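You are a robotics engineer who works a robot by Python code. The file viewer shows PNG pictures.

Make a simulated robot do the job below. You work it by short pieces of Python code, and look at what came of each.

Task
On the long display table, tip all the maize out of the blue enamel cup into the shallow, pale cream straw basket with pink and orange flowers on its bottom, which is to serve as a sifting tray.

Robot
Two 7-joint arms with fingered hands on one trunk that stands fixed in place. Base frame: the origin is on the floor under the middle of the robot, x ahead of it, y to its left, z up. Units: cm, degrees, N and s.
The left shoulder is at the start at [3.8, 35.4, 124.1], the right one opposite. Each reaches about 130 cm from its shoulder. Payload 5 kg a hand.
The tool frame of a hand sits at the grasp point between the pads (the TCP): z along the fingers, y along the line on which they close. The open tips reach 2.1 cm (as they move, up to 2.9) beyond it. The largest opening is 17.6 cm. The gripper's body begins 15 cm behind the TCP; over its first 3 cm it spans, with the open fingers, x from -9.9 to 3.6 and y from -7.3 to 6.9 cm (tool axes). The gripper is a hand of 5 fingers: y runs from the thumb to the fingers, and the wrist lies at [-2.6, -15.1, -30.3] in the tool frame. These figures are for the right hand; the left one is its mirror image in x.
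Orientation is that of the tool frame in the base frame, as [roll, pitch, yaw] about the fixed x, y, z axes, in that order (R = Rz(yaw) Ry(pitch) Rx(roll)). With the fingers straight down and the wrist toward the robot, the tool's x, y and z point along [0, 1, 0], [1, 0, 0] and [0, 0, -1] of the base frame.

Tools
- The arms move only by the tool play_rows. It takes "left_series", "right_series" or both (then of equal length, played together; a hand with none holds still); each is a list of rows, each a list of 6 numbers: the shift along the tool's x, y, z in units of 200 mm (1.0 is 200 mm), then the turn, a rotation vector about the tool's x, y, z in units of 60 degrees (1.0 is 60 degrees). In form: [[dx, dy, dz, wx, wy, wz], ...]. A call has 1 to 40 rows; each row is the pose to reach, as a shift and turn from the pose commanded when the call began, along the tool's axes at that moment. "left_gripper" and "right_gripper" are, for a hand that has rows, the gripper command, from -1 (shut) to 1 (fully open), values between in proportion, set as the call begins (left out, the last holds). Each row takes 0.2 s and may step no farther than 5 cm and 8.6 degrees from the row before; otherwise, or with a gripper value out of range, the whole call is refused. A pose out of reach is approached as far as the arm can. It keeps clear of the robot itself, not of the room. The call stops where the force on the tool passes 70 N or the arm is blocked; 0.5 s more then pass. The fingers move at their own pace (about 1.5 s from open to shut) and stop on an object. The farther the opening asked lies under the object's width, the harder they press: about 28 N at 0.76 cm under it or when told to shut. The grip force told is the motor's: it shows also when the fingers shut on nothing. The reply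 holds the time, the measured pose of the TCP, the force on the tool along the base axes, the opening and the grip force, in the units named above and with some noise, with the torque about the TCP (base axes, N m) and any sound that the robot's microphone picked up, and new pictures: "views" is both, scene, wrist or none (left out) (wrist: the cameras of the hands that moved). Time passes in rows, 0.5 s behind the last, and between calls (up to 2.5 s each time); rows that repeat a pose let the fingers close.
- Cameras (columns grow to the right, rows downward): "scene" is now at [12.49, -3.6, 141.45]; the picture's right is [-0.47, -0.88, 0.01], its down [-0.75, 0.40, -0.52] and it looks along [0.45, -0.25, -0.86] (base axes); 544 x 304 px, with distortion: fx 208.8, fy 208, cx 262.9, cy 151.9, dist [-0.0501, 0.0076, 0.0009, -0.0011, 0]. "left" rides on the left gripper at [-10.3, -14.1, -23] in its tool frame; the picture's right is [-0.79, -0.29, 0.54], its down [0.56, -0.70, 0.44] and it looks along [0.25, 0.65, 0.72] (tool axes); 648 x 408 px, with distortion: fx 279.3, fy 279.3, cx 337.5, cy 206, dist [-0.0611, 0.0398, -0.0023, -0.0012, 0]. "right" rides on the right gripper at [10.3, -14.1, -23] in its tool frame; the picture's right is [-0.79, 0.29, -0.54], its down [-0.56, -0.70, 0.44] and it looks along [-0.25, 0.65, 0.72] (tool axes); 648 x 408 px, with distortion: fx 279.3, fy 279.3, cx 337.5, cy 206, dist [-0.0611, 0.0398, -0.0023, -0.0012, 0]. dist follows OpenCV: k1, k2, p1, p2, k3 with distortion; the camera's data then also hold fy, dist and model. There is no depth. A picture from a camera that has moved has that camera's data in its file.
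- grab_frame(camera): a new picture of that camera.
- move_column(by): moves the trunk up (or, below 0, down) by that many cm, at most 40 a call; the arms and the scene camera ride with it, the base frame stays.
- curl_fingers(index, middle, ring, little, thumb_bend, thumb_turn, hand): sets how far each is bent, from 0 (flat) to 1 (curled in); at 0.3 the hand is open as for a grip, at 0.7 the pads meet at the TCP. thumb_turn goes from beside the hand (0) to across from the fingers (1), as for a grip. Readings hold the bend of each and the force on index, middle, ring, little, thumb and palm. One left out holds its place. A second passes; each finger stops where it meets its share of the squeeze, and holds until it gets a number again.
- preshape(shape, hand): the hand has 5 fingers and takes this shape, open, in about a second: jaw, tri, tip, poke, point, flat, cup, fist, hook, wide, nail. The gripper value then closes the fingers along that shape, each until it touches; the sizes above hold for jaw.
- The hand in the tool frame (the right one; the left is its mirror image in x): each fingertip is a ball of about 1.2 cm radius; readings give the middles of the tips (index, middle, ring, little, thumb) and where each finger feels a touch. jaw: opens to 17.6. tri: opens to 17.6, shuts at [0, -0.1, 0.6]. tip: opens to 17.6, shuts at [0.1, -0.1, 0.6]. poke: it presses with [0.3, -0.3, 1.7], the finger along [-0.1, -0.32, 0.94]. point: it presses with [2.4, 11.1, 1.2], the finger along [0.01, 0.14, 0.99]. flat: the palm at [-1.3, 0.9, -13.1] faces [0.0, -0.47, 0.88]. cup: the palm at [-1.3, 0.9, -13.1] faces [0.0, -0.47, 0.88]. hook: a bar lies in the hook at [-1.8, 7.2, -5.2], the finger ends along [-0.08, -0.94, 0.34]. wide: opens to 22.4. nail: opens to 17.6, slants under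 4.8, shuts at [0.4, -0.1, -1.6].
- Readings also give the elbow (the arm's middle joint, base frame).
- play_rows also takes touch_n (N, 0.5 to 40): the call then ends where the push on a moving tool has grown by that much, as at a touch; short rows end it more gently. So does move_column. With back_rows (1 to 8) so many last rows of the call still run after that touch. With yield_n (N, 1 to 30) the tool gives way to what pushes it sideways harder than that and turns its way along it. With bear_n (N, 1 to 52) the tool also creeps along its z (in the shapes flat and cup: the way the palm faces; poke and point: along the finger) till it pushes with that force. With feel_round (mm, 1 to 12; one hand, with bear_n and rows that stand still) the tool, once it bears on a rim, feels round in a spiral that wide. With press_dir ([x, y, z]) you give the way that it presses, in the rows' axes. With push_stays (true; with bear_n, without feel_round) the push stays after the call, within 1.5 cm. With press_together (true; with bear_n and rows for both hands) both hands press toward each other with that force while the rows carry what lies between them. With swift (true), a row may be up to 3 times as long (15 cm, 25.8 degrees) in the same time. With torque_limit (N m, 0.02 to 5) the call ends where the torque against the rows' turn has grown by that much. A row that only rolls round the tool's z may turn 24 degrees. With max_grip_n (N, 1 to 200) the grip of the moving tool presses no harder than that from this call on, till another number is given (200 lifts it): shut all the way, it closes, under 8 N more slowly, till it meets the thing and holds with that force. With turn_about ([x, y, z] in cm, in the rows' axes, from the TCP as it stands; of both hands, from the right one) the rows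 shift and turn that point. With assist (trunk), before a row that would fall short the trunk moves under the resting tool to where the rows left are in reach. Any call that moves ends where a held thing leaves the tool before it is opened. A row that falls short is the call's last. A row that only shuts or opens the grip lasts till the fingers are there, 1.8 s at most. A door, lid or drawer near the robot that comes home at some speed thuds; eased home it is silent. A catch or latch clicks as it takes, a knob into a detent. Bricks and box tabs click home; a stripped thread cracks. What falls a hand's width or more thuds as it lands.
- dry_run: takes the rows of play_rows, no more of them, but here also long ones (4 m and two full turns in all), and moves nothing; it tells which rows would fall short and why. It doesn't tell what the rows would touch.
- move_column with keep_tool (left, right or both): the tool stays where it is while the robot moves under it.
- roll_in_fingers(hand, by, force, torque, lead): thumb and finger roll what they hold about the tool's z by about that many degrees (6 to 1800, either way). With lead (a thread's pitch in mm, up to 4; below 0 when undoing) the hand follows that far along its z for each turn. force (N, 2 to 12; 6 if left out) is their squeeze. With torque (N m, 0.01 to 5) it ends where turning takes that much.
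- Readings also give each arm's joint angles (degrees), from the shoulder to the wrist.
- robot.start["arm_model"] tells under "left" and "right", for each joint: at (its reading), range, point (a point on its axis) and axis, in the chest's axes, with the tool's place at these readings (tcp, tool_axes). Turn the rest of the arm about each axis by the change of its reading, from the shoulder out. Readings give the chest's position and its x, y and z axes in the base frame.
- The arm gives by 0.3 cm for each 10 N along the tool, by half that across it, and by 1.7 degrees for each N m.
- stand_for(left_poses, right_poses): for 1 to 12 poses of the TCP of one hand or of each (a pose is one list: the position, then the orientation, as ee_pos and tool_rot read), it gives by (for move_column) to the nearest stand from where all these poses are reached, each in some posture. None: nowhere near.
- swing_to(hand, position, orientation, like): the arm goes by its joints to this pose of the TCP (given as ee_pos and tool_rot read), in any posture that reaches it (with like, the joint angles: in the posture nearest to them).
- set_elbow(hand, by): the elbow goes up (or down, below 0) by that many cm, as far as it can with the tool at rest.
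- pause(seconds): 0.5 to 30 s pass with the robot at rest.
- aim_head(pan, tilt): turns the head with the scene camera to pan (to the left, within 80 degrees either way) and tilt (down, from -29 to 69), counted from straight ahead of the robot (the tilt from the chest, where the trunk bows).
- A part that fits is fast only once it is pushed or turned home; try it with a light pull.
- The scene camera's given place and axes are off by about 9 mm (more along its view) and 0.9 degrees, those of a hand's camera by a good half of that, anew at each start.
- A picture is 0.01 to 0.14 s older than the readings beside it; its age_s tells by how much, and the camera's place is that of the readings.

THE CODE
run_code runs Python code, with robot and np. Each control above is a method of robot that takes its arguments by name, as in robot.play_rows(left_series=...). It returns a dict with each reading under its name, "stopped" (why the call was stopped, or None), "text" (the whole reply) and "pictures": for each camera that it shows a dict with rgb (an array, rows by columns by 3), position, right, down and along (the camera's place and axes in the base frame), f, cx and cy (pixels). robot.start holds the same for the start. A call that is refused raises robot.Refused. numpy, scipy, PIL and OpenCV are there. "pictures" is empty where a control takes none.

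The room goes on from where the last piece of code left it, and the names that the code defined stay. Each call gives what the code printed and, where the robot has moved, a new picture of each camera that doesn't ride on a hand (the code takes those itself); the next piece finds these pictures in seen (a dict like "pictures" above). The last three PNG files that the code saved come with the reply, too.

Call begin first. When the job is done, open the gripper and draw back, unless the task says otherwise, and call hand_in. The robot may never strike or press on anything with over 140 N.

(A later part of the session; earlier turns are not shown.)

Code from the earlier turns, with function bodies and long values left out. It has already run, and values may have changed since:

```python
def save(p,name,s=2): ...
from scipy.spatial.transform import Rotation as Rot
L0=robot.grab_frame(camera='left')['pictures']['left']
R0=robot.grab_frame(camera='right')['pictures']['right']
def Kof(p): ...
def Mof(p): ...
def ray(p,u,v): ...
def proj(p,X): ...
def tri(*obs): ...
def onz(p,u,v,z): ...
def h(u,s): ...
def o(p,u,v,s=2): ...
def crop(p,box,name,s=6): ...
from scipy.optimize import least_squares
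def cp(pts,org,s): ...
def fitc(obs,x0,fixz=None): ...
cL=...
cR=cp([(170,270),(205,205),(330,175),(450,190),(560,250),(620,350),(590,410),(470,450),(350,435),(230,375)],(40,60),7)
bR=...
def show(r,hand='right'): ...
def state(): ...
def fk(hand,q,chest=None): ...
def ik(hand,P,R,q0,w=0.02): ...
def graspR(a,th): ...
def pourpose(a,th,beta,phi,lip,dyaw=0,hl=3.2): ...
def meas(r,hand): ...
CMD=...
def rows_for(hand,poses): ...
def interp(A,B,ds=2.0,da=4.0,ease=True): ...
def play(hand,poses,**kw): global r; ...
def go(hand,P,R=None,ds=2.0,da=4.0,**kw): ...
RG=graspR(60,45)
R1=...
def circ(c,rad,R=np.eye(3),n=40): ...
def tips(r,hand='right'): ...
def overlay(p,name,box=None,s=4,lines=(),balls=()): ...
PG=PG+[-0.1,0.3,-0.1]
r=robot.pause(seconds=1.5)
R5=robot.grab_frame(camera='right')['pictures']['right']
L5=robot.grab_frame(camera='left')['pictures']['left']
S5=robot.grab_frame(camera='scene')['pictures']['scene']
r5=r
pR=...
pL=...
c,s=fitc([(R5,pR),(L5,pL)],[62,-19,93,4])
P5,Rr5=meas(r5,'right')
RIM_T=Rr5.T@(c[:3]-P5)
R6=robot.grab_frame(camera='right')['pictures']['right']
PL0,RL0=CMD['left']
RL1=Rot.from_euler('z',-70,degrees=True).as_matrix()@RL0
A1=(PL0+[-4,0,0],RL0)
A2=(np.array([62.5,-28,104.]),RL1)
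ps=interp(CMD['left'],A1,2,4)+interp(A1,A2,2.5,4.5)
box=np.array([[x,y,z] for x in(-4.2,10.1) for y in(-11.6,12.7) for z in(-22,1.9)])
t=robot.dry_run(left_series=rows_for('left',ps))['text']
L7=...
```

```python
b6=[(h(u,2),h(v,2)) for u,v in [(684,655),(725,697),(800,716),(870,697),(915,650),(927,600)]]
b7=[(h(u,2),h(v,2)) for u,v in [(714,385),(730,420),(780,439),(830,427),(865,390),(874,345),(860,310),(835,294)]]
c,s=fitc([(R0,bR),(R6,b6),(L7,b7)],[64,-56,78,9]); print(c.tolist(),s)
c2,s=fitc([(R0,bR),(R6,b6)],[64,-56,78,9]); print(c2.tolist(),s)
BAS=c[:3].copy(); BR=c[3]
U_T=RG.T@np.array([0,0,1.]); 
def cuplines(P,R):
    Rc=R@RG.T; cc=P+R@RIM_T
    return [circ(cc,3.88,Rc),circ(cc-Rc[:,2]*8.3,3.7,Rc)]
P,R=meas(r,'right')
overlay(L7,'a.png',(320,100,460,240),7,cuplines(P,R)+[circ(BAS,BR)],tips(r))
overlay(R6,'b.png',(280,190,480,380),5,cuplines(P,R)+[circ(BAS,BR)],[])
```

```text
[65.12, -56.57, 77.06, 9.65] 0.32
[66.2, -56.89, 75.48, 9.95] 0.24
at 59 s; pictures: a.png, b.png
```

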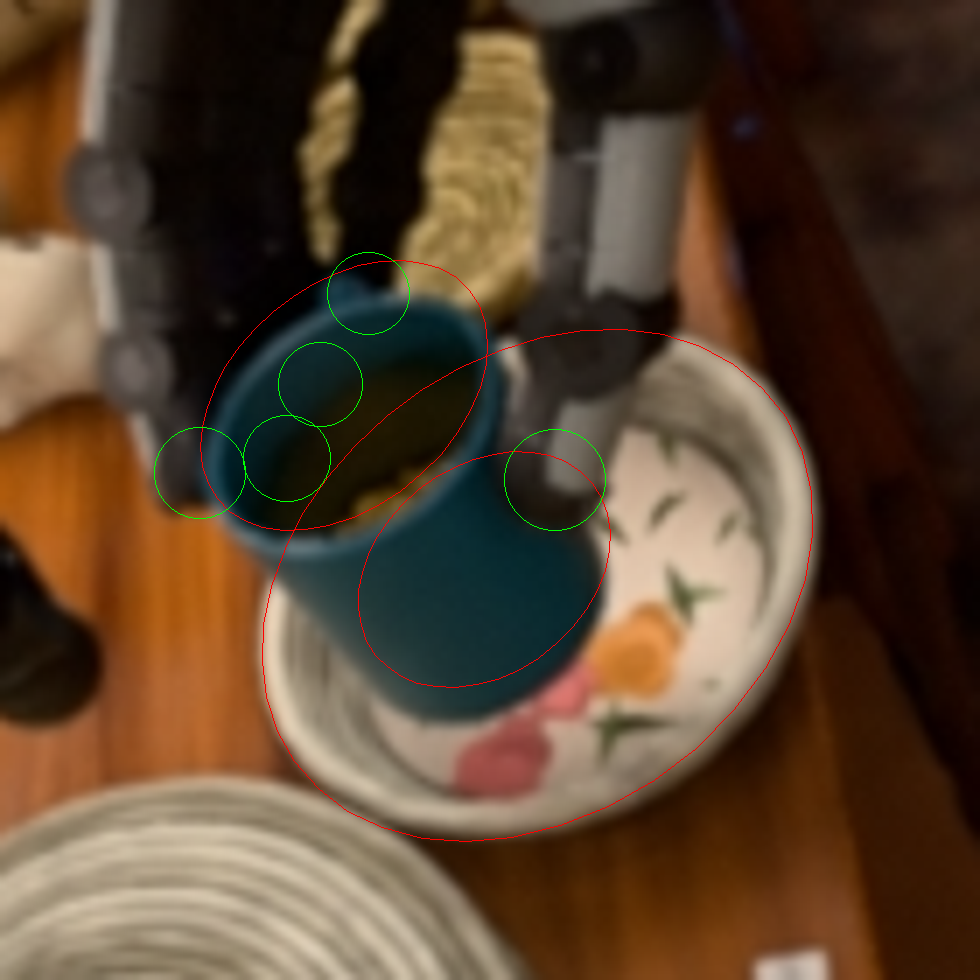

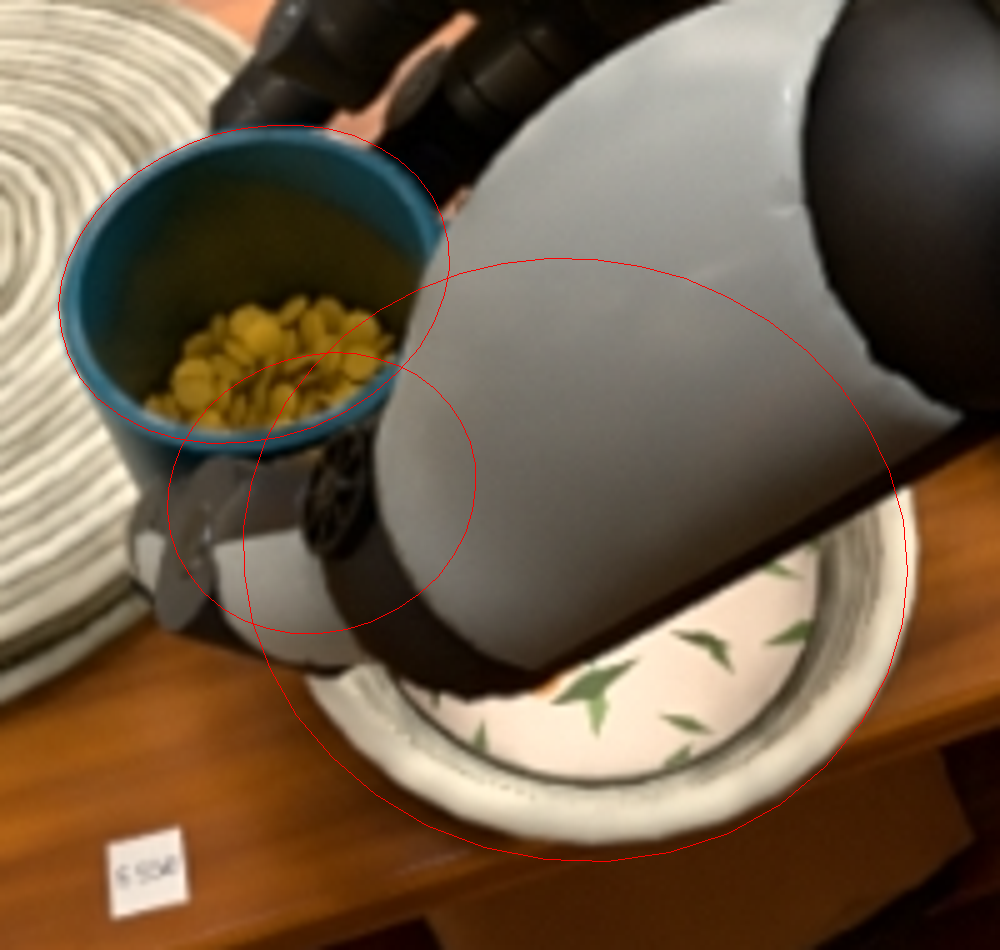

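```python
def H(u,v): return (h(u,2),h(v,2))
cR0=lambda u,v: cp([(u,v)],(210,160),7)[0]; cR6=lambda u,v: cp([(u,v)],(280,190),5)[0]; cL7=lambda u,v: cp([(u,v)],(320,100),7)[0]
V={'L0':L0,'L7':L7,'R0':R0,'R1':R1,'R6':R6,'R5':R5,'L5':L5}
pts=[{'L0':H(1080,595),'R0':H(263,323),'R6':H(407,773),'L7':H(881,650)},
{'L0':H(1185,552),'R0':H(341,378),'R6':H(518,749),'L7':H(872,556)},
{'L0':H(1203,574),'R0':H(327,390),'R6':H(518,779),'L7':H(894,555)},
{'L0':H(1095,617),'R0':H(248,335),'R6':H(401,807),'L7':H(905,650)},
{'L0':H(1027,346),'R0':H(484,251),'R6':H(519,485),'L7':H(661,557)},
{'L0':H(760,556),'R0':H(147,52),'R1':H(386,518),'R6':H(141,634)},
{'R0':H(405,424),'R6':H(619,729),'L7':H(866,483)},
{'R0':cR0(380,582),'R6':cR6(597,688),'L7':cL7(690,597)},
{'R0':cR0(362,505),'L7':cL7(635,655)},
{'R6':H(935,48),'L7':H(515,160)},
{'R0':H(962,87),'L7':H(325,125)},
{'R0':H(762,127),'R1':H(826,12),'R6':H(604,92)},
{'L0':H(729,104),'R1':H(498,33),'R6':H(236,115)}]
def corr(p,e):
    M=Mof(p); q=dict(p); q['position']=p['position']+M.T@e[:3]; M2=Rot.from_rotvec(np.radians(e[3:])).as_matrix()@M
    q['right'],q['down'],q['along']=M2; return q
X0=np.array([tri(*[(V[k],*uv) for k,uv in d.items()])[0] for d in pts])
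def res(x):
    E={'L':x[:6],'R':x[6:12]}; X=x[12:].reshape(-1,3); out=[]
    VV={k:corr(p,E[k[0]]) for k,p in V.items()}
    for d,Xi in zip(pts,X):
        for k,uv in d.items(): out+=list((proj(VV[k],Xi)[0]-uv)/0.9)
    return np.r_[out,x[:12]/0.35]
s=least_squares(res,np.r_[np.zeros(12),X0.ravel()])
np.set_printoptions(precision=2)
EL,ER=s.x[:6],s.x[6:12]; print(EL,ER,np.std(s.fun)); print(s.x[12:].reshape(-1,3))
cl=lambda p:corr(p,EL); cr=lambda p:corr(p,ER)
print('basket',fitc([(cr(R0),bR),(cr(R6),b6),(cl(L7),b7)],[64,-56,78,9]))
print('cup0',fitc([(cr(R0),cR),(cl(L0),cL)],[62,-19,82,4]))
c,sd=fitc([(cr(R5),pR),(cl(L5),pL)],[62,-19,93,4]); print('cup held',c,sd,c[:3]-P5)
```

```text
[-0.01  0.1   0.25  0.1  -0.04 -0.1 ] [ 0.14  0.24  0.12  0.53 -0.18  0.01] 0.39096265888397036
[[ 61.31 -25.81  72.09]
 [ 60.68 -34.37  72.12]
 [ 58.8  -34.18  71.84]
 [ 59.29 -25.64  72.02]
 [ 82.55 -36.79  76.46]
 [ 78.59  -1.1   75.5 ]
 [ 59.98 -41.96  72.06]
 [ 60.82 -56.14  72.93]
 [ 62.77 -54.35  73.18]
 [ 85.5  -77.22 103.81]
 [ 88.85 -64.55 120.59]
 [ 97.01 -54.53 103.74]
 [101.09 -25.26 107.85]]
basket (array([ 65.48, -57.34,  75.58,   9.91]), np.float64(0.18))
cup0 (array([ 62.56, -19.02,  80.94,   4.04]), np.float64(0.04))
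cup held [ 62.92 -18.99  91.99   3.97] 0.09 [ 1.19 -0.02  1.28]
at 59 s; pictures: none, as the robot has not moved
```

```python
RIM_T=RG.T@np.array([1.05,-0.05,1.8]); BAS=np.array([65.2,-57.0,76.8]); BR=9.7
LIP_T=RIM_T+RG.T@np.array([0,3.9,0])
def pp(phi,lip):
    R=Rot.from_euler('x',-phi,degrees=True).as_matrix()@RG
    return (np.array(lip,float)-R@LIP_T,R)
def ppath(a,b,dphi=3,ds=1.0,ease=True):
    n=int(np.ceil(max(abs(b[0]-a[0])/dphi,np.linalg.norm(np.subtract(b[1],a[1]))/ds,1)*(1.5 if ease else 1)))
    out=[]
    for i in range(1,n+1):
        t=i/n;s=t*t*(3-2*t) if ease else t
        out.append(pp(a[0]+(b[0]-a[0])*s,np.array(a[1])+(np.subtract(b[1],a[1]))*s))
    return out
K0=(0,[65.2,-59.5,92]); K1=(55,[65.2,-59.5,85])
ps=interp(CMD['right'],pp(*K0),1.5,3)+ppath(K0,K1,3.5)
fut=[pp(f,[65.2,-60,80]) for f in (80,100,120,140)]
t=robot.dry_run(right_series=rows_for('right',ps+fut))['text']; print(len(ps),t)
def look(tag=''):
    global Rk,Lk,Sk
    Rk=robot.grab_frame(camera='right')['pictures']['right']; rr=robot.grab_frame(camera='left'); Lk=rr['pictures']['left']; Sk=robot.grab_frame(camera='scene')['pictures']['scene']
    return rr
if 'fall short' not in t:
    play('right',ps); show(r); look()
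    P,R=meas(r,'right')
    overlay(cl(Lk),'a.png',(320,100,460,240),7,cuplines(P,R)+[circ(BAS,BR)],[])
    overlay(cr(Rk),'b.png',None,2,cuplines(P,R)+[circ(BAS,BR)],[])
    overlay(Sk,'c.png',(250,110,380,200),8)
```

```text
Traceback (most recent call last):
  File "code19", line 17, in <module>
    t=robot.dry_run(right_series=rows_for('right',ps+fut))['text']; print(len(ps),t)
      ~~~~~~~~~~~~~^^^^^^^^^^^^^^^^^^^^^^^^^^^^^^^^^^^^^^^
Refused: the rows must be a list of 1 to 40 entries
at 59 s; pictures: none, as the robot has not moved
```

```python
t=robot.dry_run(right_series=rows_for('right',ps[::2]+fut))['text']; print(len(ps),t)
def look(tag=''):
    global Rk,Lk,Sk
    Rk=robot.grab_frame(camera='right')['pictures']['right']; rr=robot.grab_frame(camera='left'); Lk=rr['pictures']['left']; Sk=robot.grab_frame(camera='scene')['pictures']['scene']
    return rr
if 'fall short' not in t:
    play('right',ps); show(r); look()
    P,R=meas(r,'right')
    overlay(cl(Lk),'a.png',(320,100,460,240),7,cuplines(P,R)+[circ(BAS,BR)],[])
    overlay(cr(Rk),'b.png',None,2,cuplines(P,R)+[circ(BAS,BR)],[])
    overlay(Sk,'c.png',(250,110,380,200),8)
```

```text
38 every row is in reach
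right fingertips at the last pose, as now bent (base frame): [[70.2, -56.9, 84.5], [69.1, -57.2, 88.1], [68.4, -55.5, 90.7], [66.9, -53.3, 93.0], [61.1, -60.2, 83.2]]
err [0.07, 0.22, 0.13] [0.4, -0.1, 0.3]
["right joints allow a turn about the tool's z of: [150.0, -60.0]"]
stop None | pos [64.22, -62.96, 87.25] rot [155.7, 5.1, 69.5] F [-0.6, 0.1, -1.4] T [0.09, 0.08, -0.01] open 8.3 grip 17.8
   bend [0.47, 0.46, 0.45, 0.45, 0.63, 1.0] ff [8.8, 8.2, 0.0, 0.0, 17.8, 0.0] q [-16.5, 38.4, 6.0, 127.2, -3.6, -59.1, 43.3] elbow [-6.01, -66.56, 100.02]
   tips [[1.58, 5.92, 1.14], [-2.13, 5.99, 1.55], [-4.79, 6.81, 0.04], [-7.56, 7.06, -2.13], [-0.28, -3.75, 0.76]]
at 67 s; pictures: scene, a.png, b.png, c.png
```

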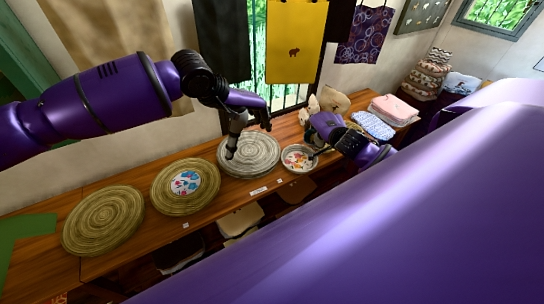

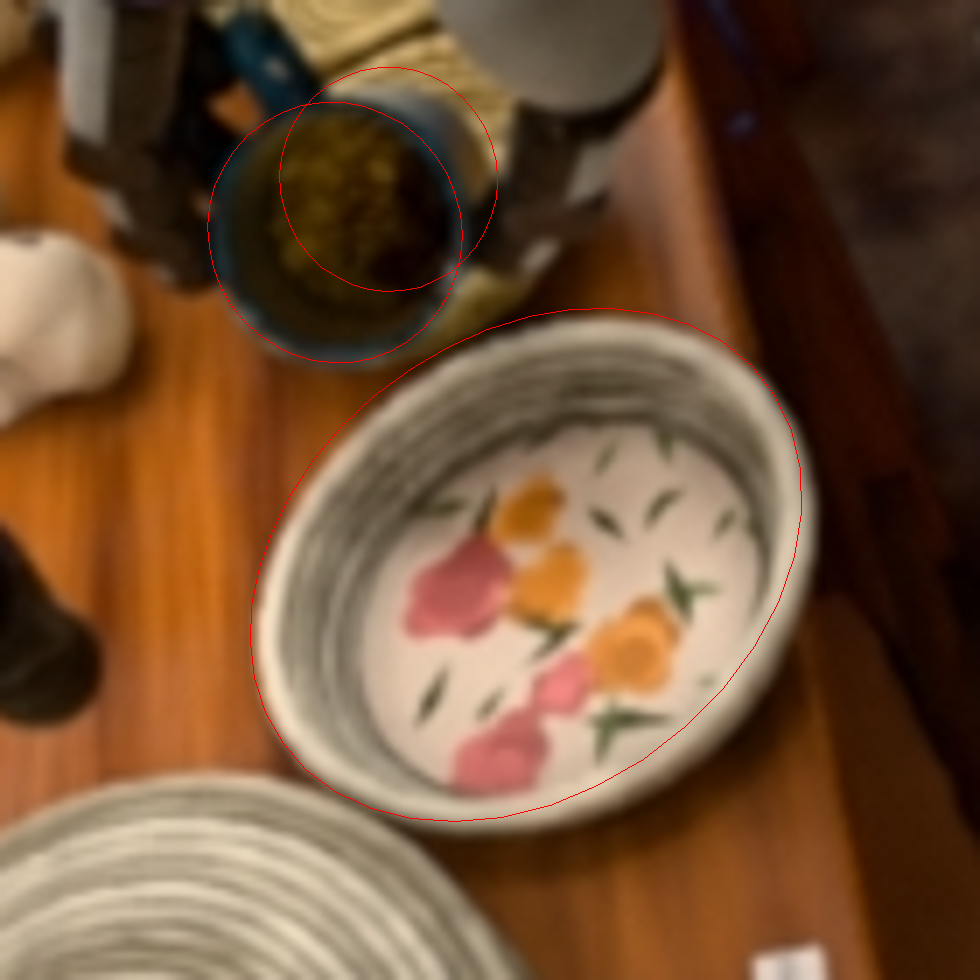

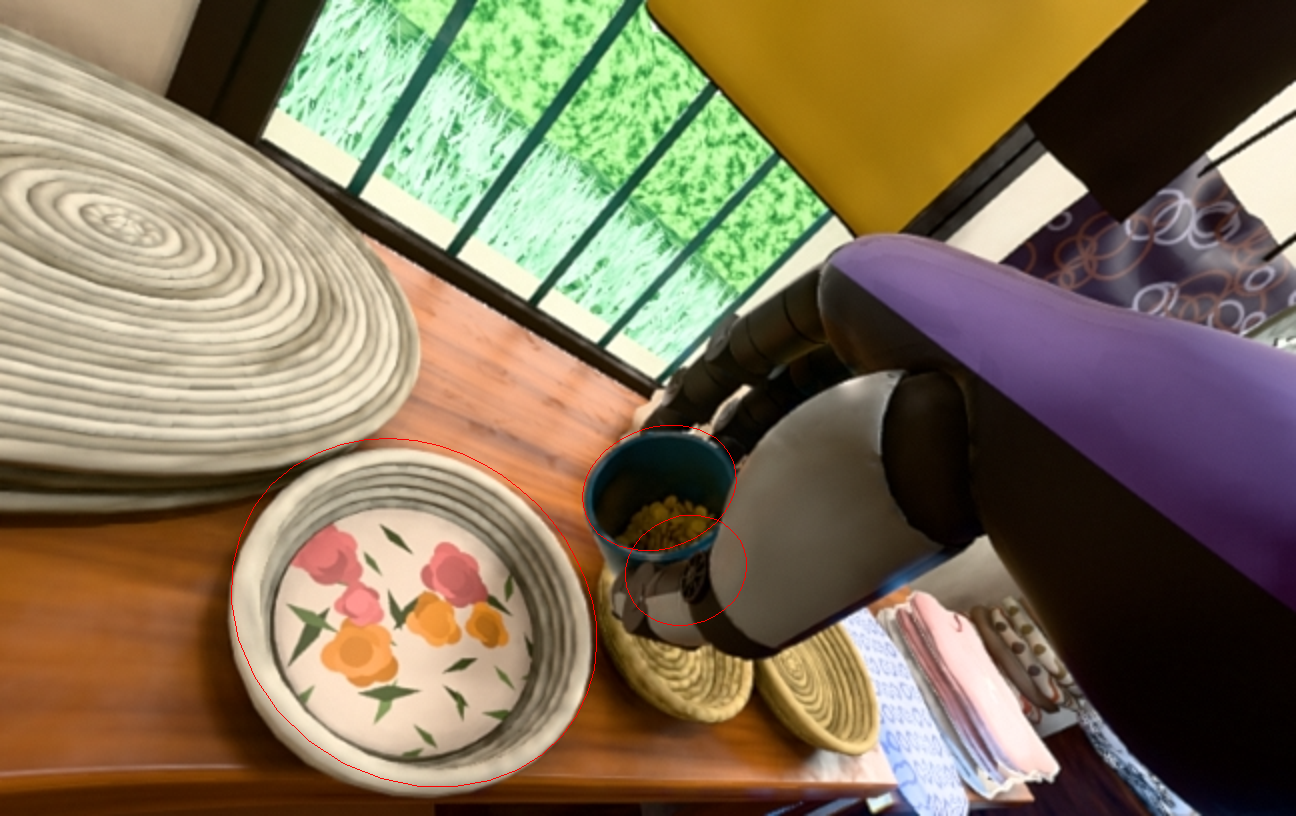

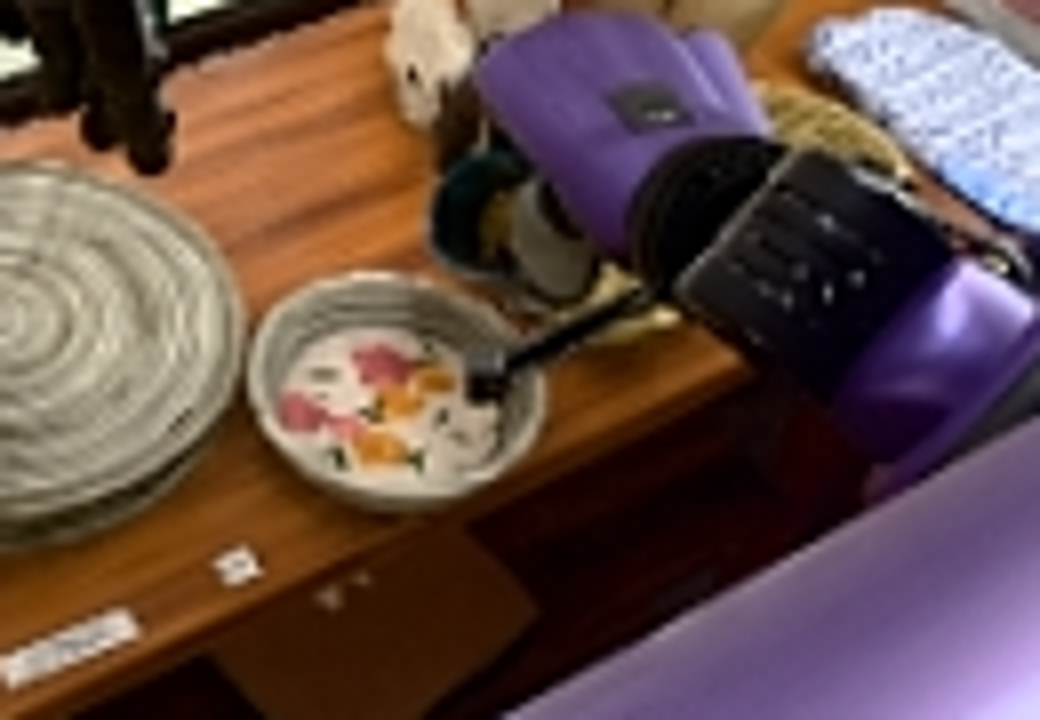

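```python
R8,L8=Rk,Lk; P8,Rr8=meas(r,'right')
V['R8']=R8
pts[4]['R8']=H(124,222); pts[7]['R8']=H(385,695); pts[8]['R8']=H(359,651); pts[11]['R8']=H(648,10)
pts+= [{'R0':cR0(560,445),'L7':cL7(457,590),'R8':H(451,573)},{'R0':cR0(585,552),'L7':cL7(530,512),'R8':H(487,625)},{'R0':cR0(482,352),'L7':cL7(432,697),'R8':H(396,539)},{'R0':cR0(385,438),'L7':cL7(562,684),'R8':H(358,604)},{'R0':cR0(515,590),'L7':cL7(605,521),'R8':H(460,665)}]
X0=np.array([tri(*[(V[k],*uv) for k,uv in d.items()])[0] for d in pts])
s=least_squares(res,np.r_[np.zeros(12),X0.ravel()])
EL,ER=s.x[:6],s.x[6:12]; print(EL,ER,np.std(s.fun)); print(s.x[12:].reshape(-1,3))
b8=[H(*q) for q in [(230,600),(250,520),(310,465),(395,447),(480,470),(560,545),(594,640),(570,730),(500,785),(420,796),(320,760),(255,690)]]
b8l=cp([(254,640),(275,545),(350,430),(470,345),(610,315),(740,360),(815,500),(790,640),(680,760),(520,830),(380,815),(280,740)],(320,100),7)
print('basket',fitc([(cr(R0),bR),(cr(R6),b6),(cl(L7),b8l),(cr(R8),b8)],[64,-56,78,9]))
print('basket raw',fitc([(R0,bR),(R6,b6),(L7,b8l),(R8,b8)],[64,-56,78,9]))
print('cup0',fitc([(cr(R0),cR),(cl(L0),cL)],[62,-19,82,4]))
c,sd=fitc([(cr(R5),pR),(cl(L5),pL)],[62,-19,93,4]); print('cup held',c,sd,c[:3]-P5)
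print('small basket',tri((cr(R8),*H(752,680)),(cr(R0),*H(700,575))))
```

```text
[ 0.11  0.13  0.34  0.15 -0.   -0.1 ] [ 0.27  0.19  0.19  0.59 -0.09  0.22] 0.4783744071423175
[[ 61.32 -25.82  71.8 ]
 [ 60.71 -34.41  71.82]
 [ 58.82 -34.23  71.53]
 [ 59.3  -25.66  71.72]
 [ 82.6  -36.83  76.28]
 [ 78.51  -1.11  75.34]
 [ 60.06 -42.03  71.71]
 [ 61.01 -56.29  72.46]
 [ 62.85 -54.49  72.83]
 [ 85.4  -77.06 103.83]
 [ 88.76 -64.44 120.5 ]
 [ 96.56 -54.46 103.85]
 [100.96 -25.23 107.76]
 [ 68.72 -59.08  72.95]
 [ 65.75 -61.61  72.89]
 [ 70.19 -55.39  72.76]
 [ 65.29 -53.97  72.98]
 [ 63.09 -60.08  72.73]]
basket (array([ 65.49, -57.51,  75.77,   9.91]), np.float64(0.16))
basket raw (array([ 65.12, -56.66,  77.16,   9.63]), np.float64(0.31))
cup0 (array([ 62.55, -19.03,  80.75,   4.04]), np.float64(0.04))
cup held [ 62.83 -19.05  92.1    3.94] 0.1 [ 1.1  -0.08  1.39]
small basket (array([ 59.57, -75.61,  80.56]), [0.99, 0.99])
at 67 s; pictures: none, as the robot has not moved
```

```python
BAS=np.array([65.4,-57.3,76.0]); BR=9.8
K2=(66,[65.3,-59.8,81.8]); K3=(78,[65.3,-59.8,80.2])
play('right',ppath(K1,K2,2,0.5)+ppath(K2,K3,1.5,0.4),touch_n=4); show(r)
def look2():
    rr=look(); P,R=meas(rr,'right')
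    overlay(cl(Lk),'a.png',(320,100,460,240),7)
    overlay(cr(Rk),'b.png',(130,150,430,408),4)
    overlay(Sk,'c.png',(250,110,380,200),8)
look2()
```

```text
err [-0.07, 0.12, 0.09] [0.2, -0.1, -0.2]
["right joints allow a turn about the tool's z of: [110.0, -180.0]"]
stop None | pos [64.18, -62.24, 83.68] rot [146.7, 26.6, 66.4] F [-0.8, -0.5, -1.9] T [-0.04, -0.07, -0.02] open 8.3 grip 17.3
   bend [0.47, 0.46, 0.45, 0.45, 0.63, 1.0] ff [9.0, 8.0, 0.0, 0.1, 17.9, 0.0] q [-14.1, 31.6, -6.9, 122.5, -35.5, -60.1, 40.2] elbow [-5.17, -61.37, 96.18]
   tips [[1.58, 5.92, 1.14], [-2.07, 5.9, 1.45], [-4.79, 6.81, 0.04], [-7.56, 7.06, -2.13], [-0.28, -3.75, 0.76]]
Traceback (most recent call last):
  File "code22", line 10, in <module>
    look2()
    ~~~~~^^
  File "code22", line 6, in look2
    rr=look(); P,R=meas(rr,'right')
                   ~~~~^^^^^^^^^^^^
  File "code6", line 3, in meas
    def meas(r,hand): return np.array(r[hand+'_ee_pos'],float),Rot.from_euler('xyz',r[hand+'_tool_rot'],degrees=True).as_matrix()
                                      ~^^^^^^^^^^^^^^^^
KeyError: 'right_ee_pos'
at 73 s; pictures: scene
```

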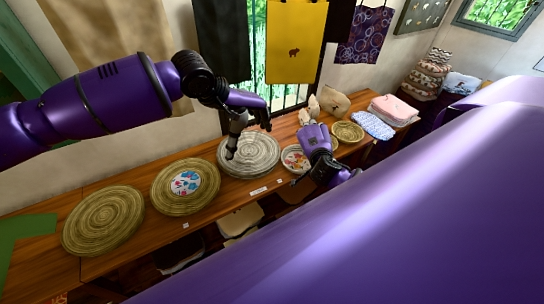

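```python
def look2():
    look()
    overlay(cl(Lk),'a.png',(320,100,460,240),7)
    overlay(cr(Rk),'b.png',(130,150,430,408),4)
    overlay(Sk,'c.png',(250,110,380,200),8)
look2()
```

```text
at 73 s; pictures: a.png, b.png, c.png
```

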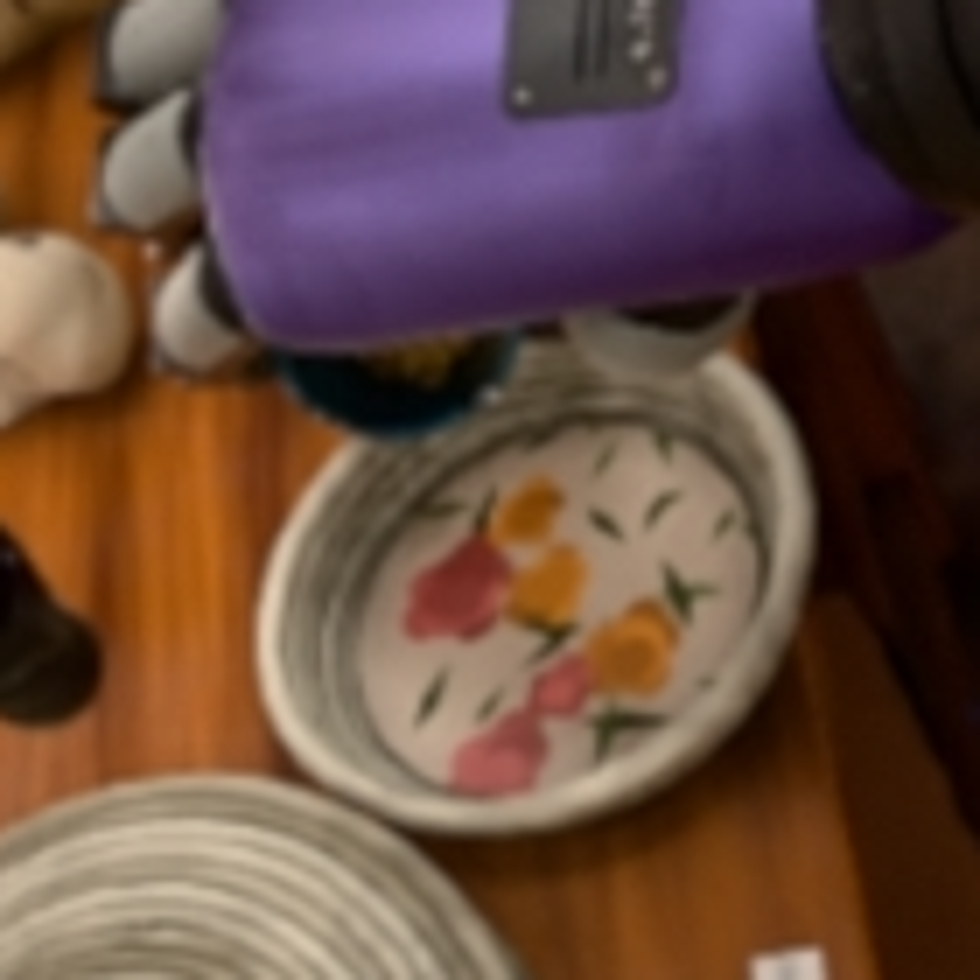

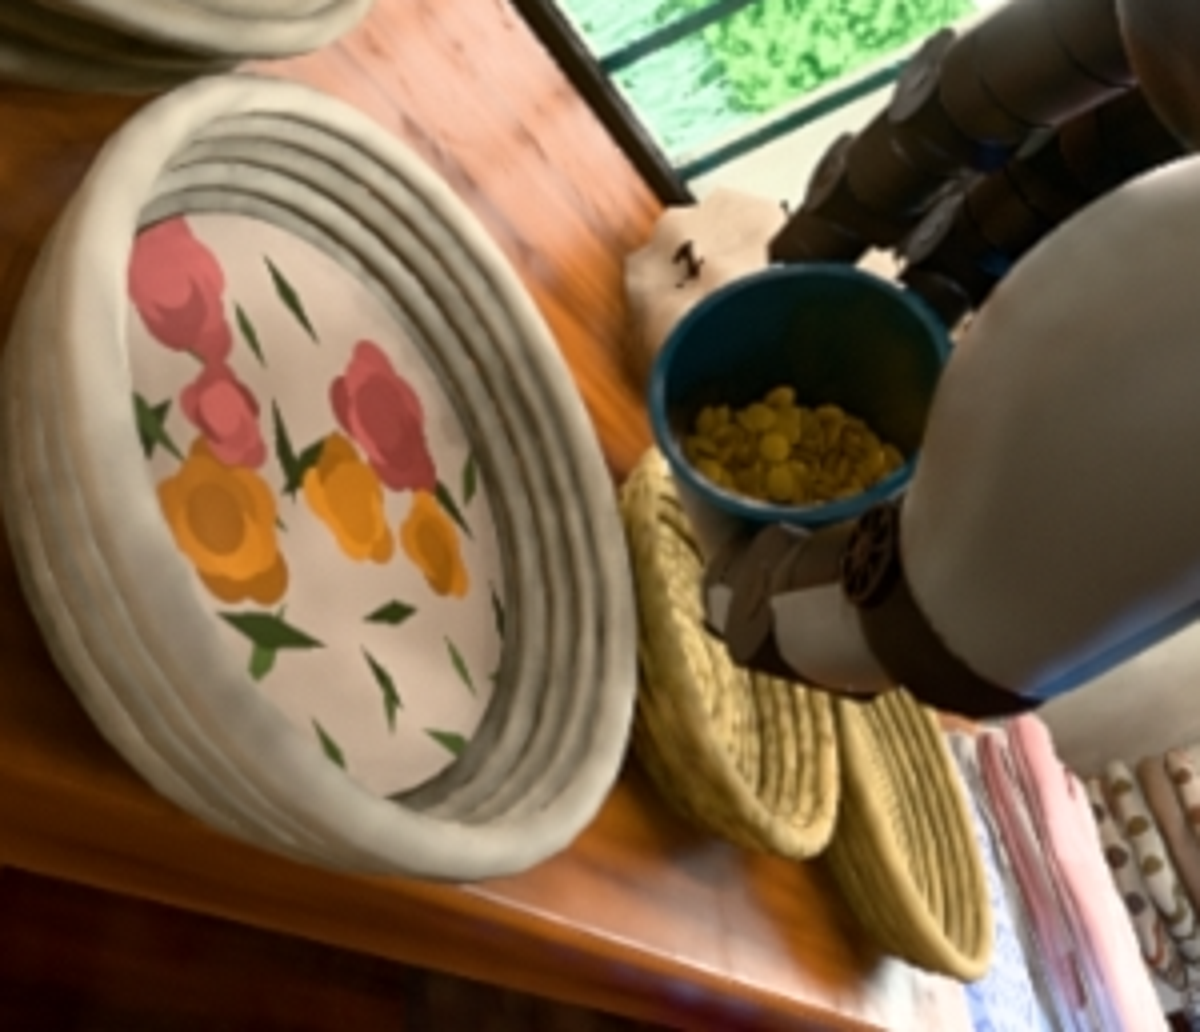

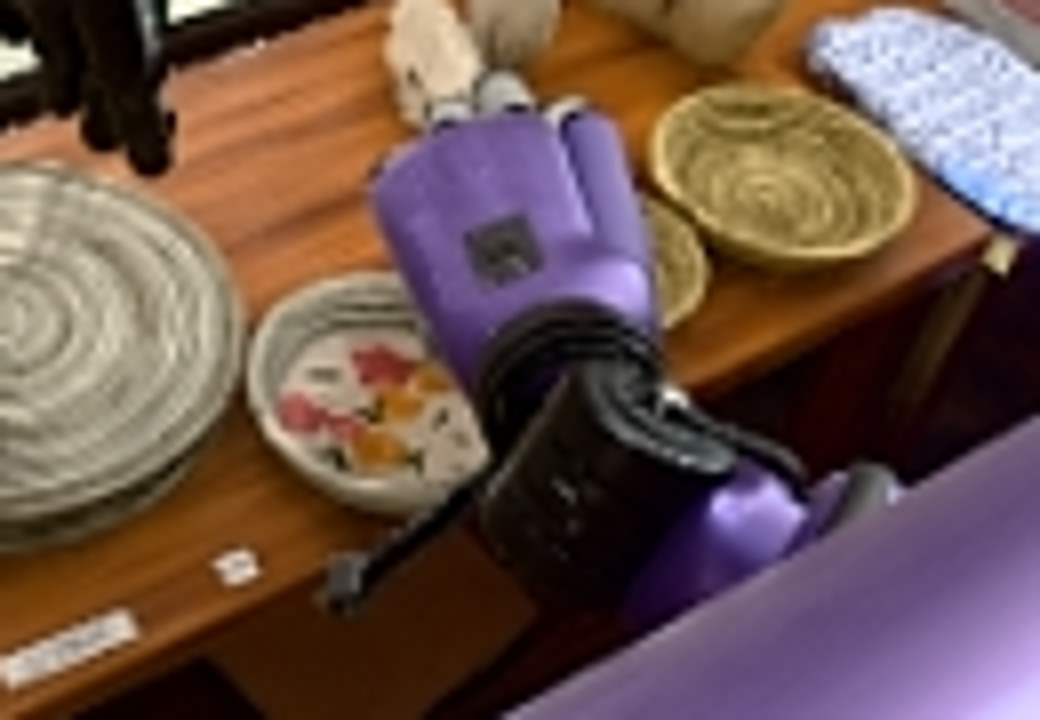

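```python
P,R=meas(r,'right'); lip=P+R@LIP_T; print(lip)
drop=np.array([lip,[lip[0],lip[1],72.8]])
overlay(cl(Lk),'a.png',(320,100,460,240),7,cuplines(P,R)[:1]+[circ(BAS,BR),drop])
overlay(cr(Rk),'b.png',(130,150,430,408),4,cuplines(P,R)+[circ(BAS,BR),drop])
```

```text
[ 65.25 -59.67  80.3 ]
at 73 s; pictures: a.png, b.png
```

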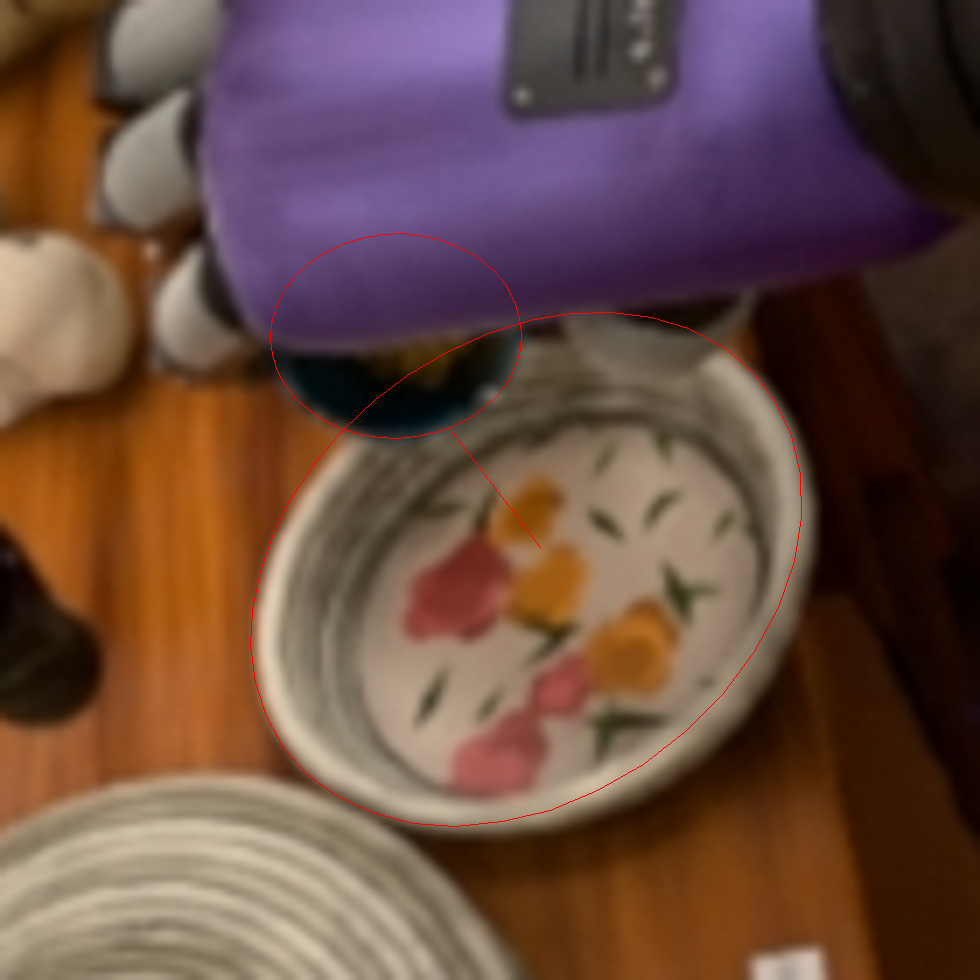

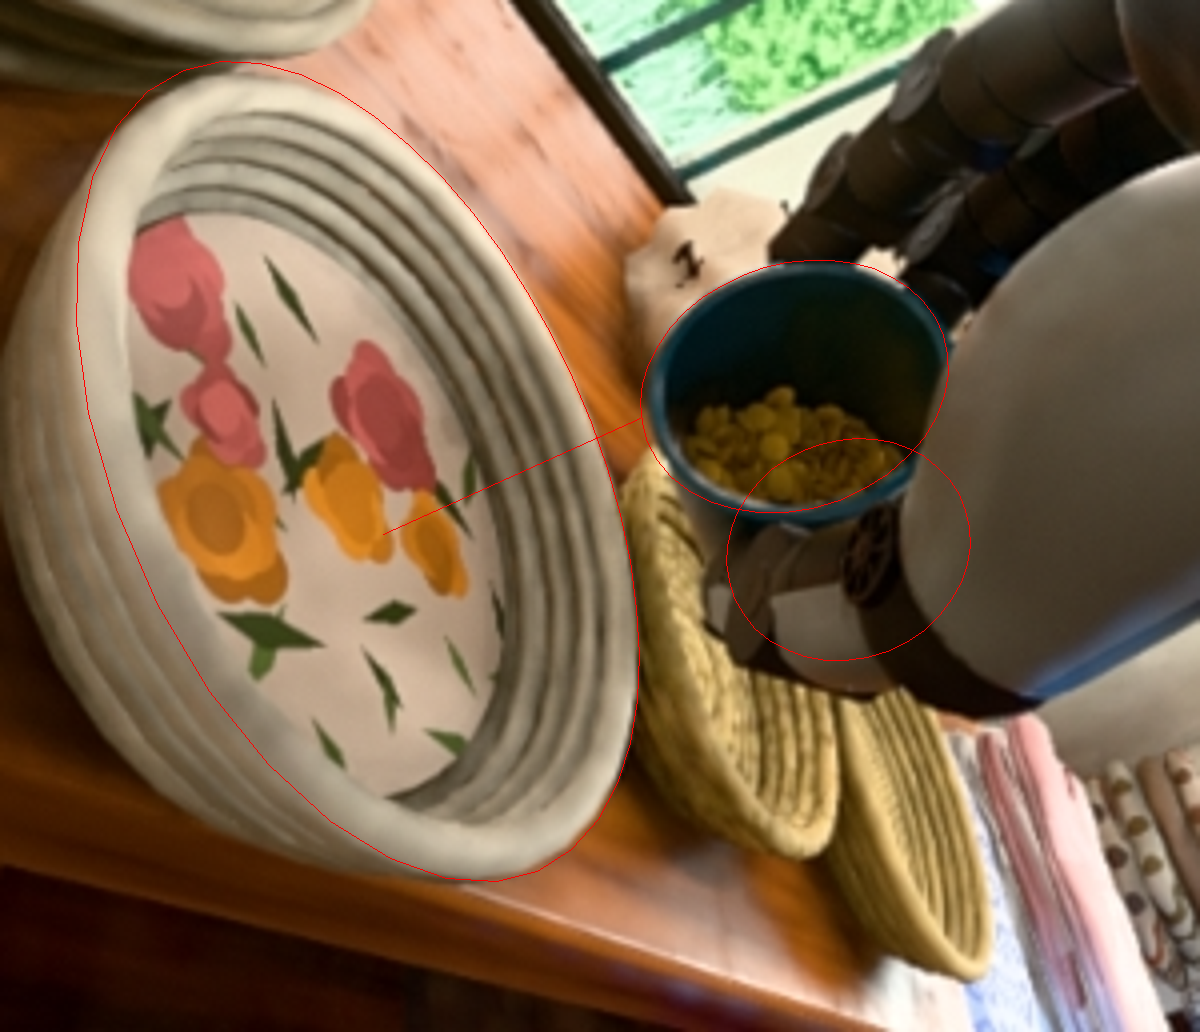

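```python
K4=(82,[65.2,-59.6,78.8]); K5=(98,[65.2,-59.6,77.7])
play('right',ppath(K3,K4,1,0.3,ease=False)+ppath(K4,K5,0.7,0.3,ease=False),touch_n=4); show(r)
r=robot.pause(seconds=1.5); print(r['right_mean force'])
look2()
```

```text
err [-0.11, 0.2, 0.11] [0.1, -0.0, -0.2]
["right joints allow a turn about the tool's z of: [160.0, -130.0]"]
stop None | pos [64.04, -60.65, 81.87] rot [135.8, 44.7, 60.0] F [1.1, 0.3, -1.3] T [0.11, 0.06, 0.02] open 8.3 grip 18.0
   bend [0.47, 0.46, 0.45, 0.45, 0.63, 1.0] ff [9.2, 8.1, 0.0, 0.1, 17.8, 0.0] q [-12.2, 27.4, -16.1, 114.5, -60.8, -61.1, 39.5] elbow [-4.22, -57.57, 93.81]
   tips [[1.58, 5.92, 1.14], [-2.07, 5.9, 1.45], [-4.79, 6.81, 0.04], [-7.56, 7.06, -2.13], [-0.28, -3.75, 0.76]]
[0.06, 0.07, -1.63]
at 81 s; pictures: scene, a.png, b.png, c.png
```

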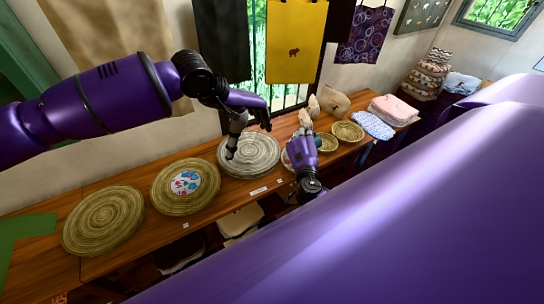

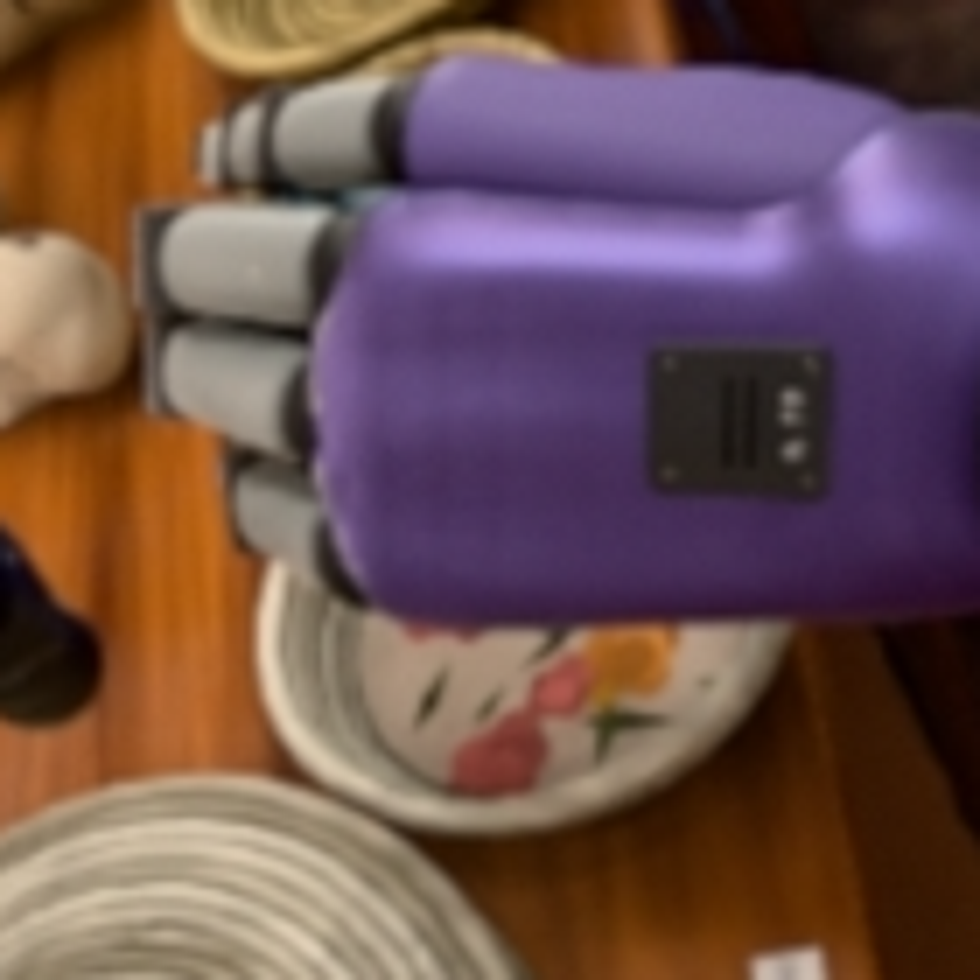

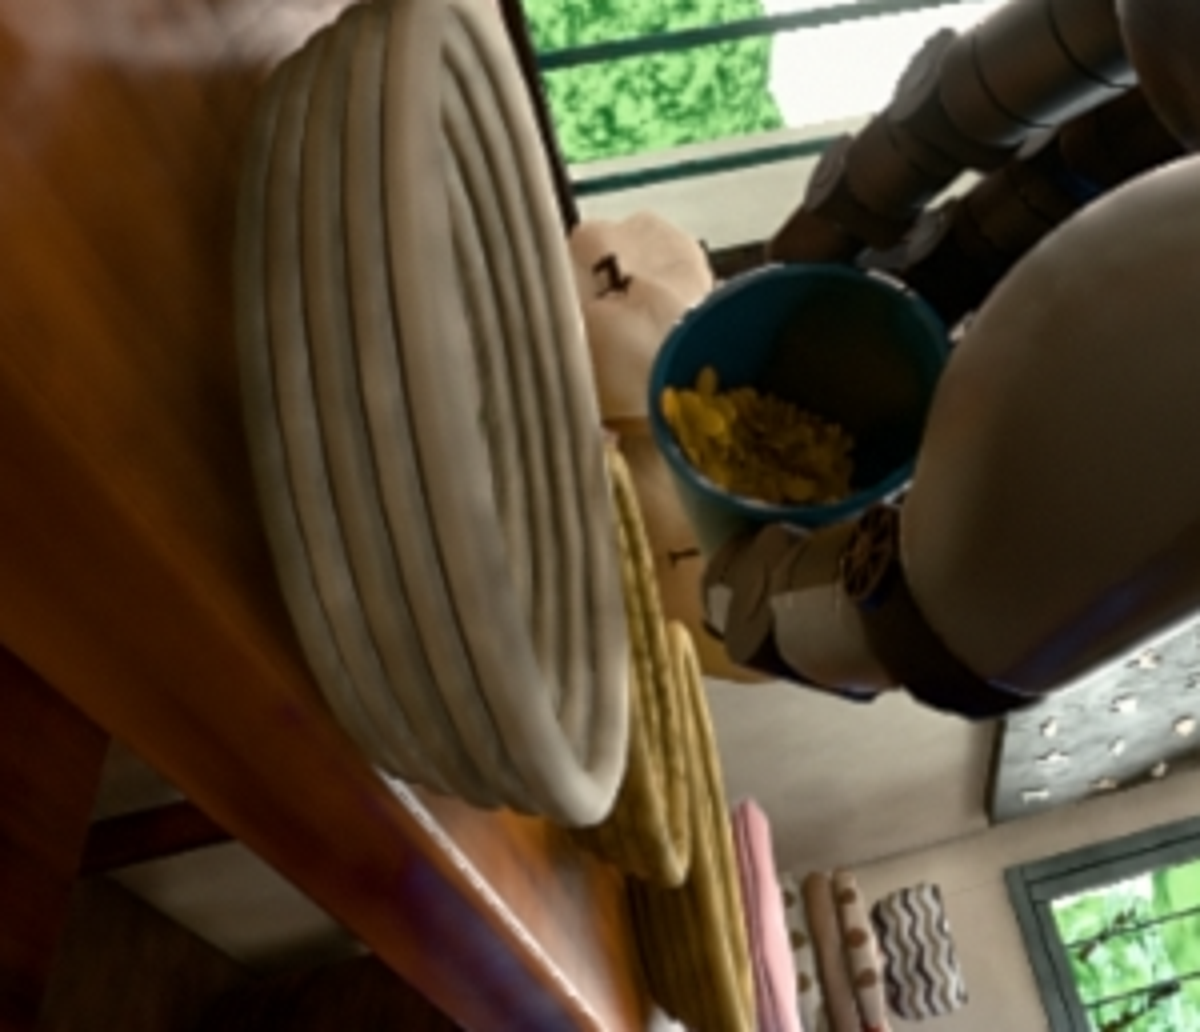

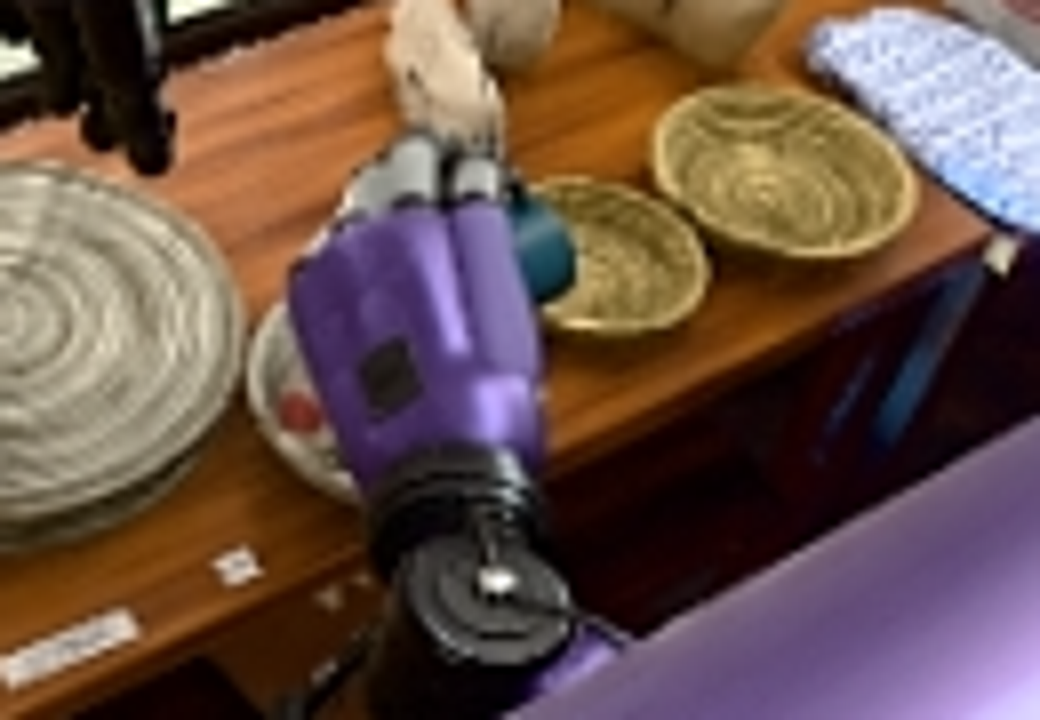

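```python
K6=(114,[65.2,-59.6,77.3])
play('right',ppath(K5,K6,0.5,0.3,ease=False),touch_n=4); show(r)
r=robot.pause(seconds=1.5); print(r['right_mean force'],[l for l in r['text'].split('\n') if 'sound' in l])
look2()
```

```text
err [-0.07, 0.23, 0.31] [0.1, -0.1, -0.2]
["right joints allow a turn about the tool's z of: [140.0, -120.0]"]
stop None | pos [64.08, -59.45, 81.86] rot [120.7, 57.7, 48.1] F [0.3, 0.2, -1.9] T [-0.05, 0.0, -0.02] open 8.3 grip 17.3
   bend [0.47, 0.46, 0.45, 0.45, 0.63, 1.0] ff [9.2, 8.3, 0.1, 0.0, 17.9, 0.1] q [-10.1, 26.2, -22.4, 106.5, -77.7, -64.1, 39.9] elbow [-2.84, -56.11, 92.93]
   tips [[1.58, 5.92, 1.14], [-2.07, 5.9, 1.45], [-4.79, 6.81, 0.04], [-7.56, 7.06, -2.13], [-0.28, -3.75, 0.76]]
[-0.02, -0.05, -1.35] []
at 90 s; pictures: scene, a.png, b.png, c.png
```

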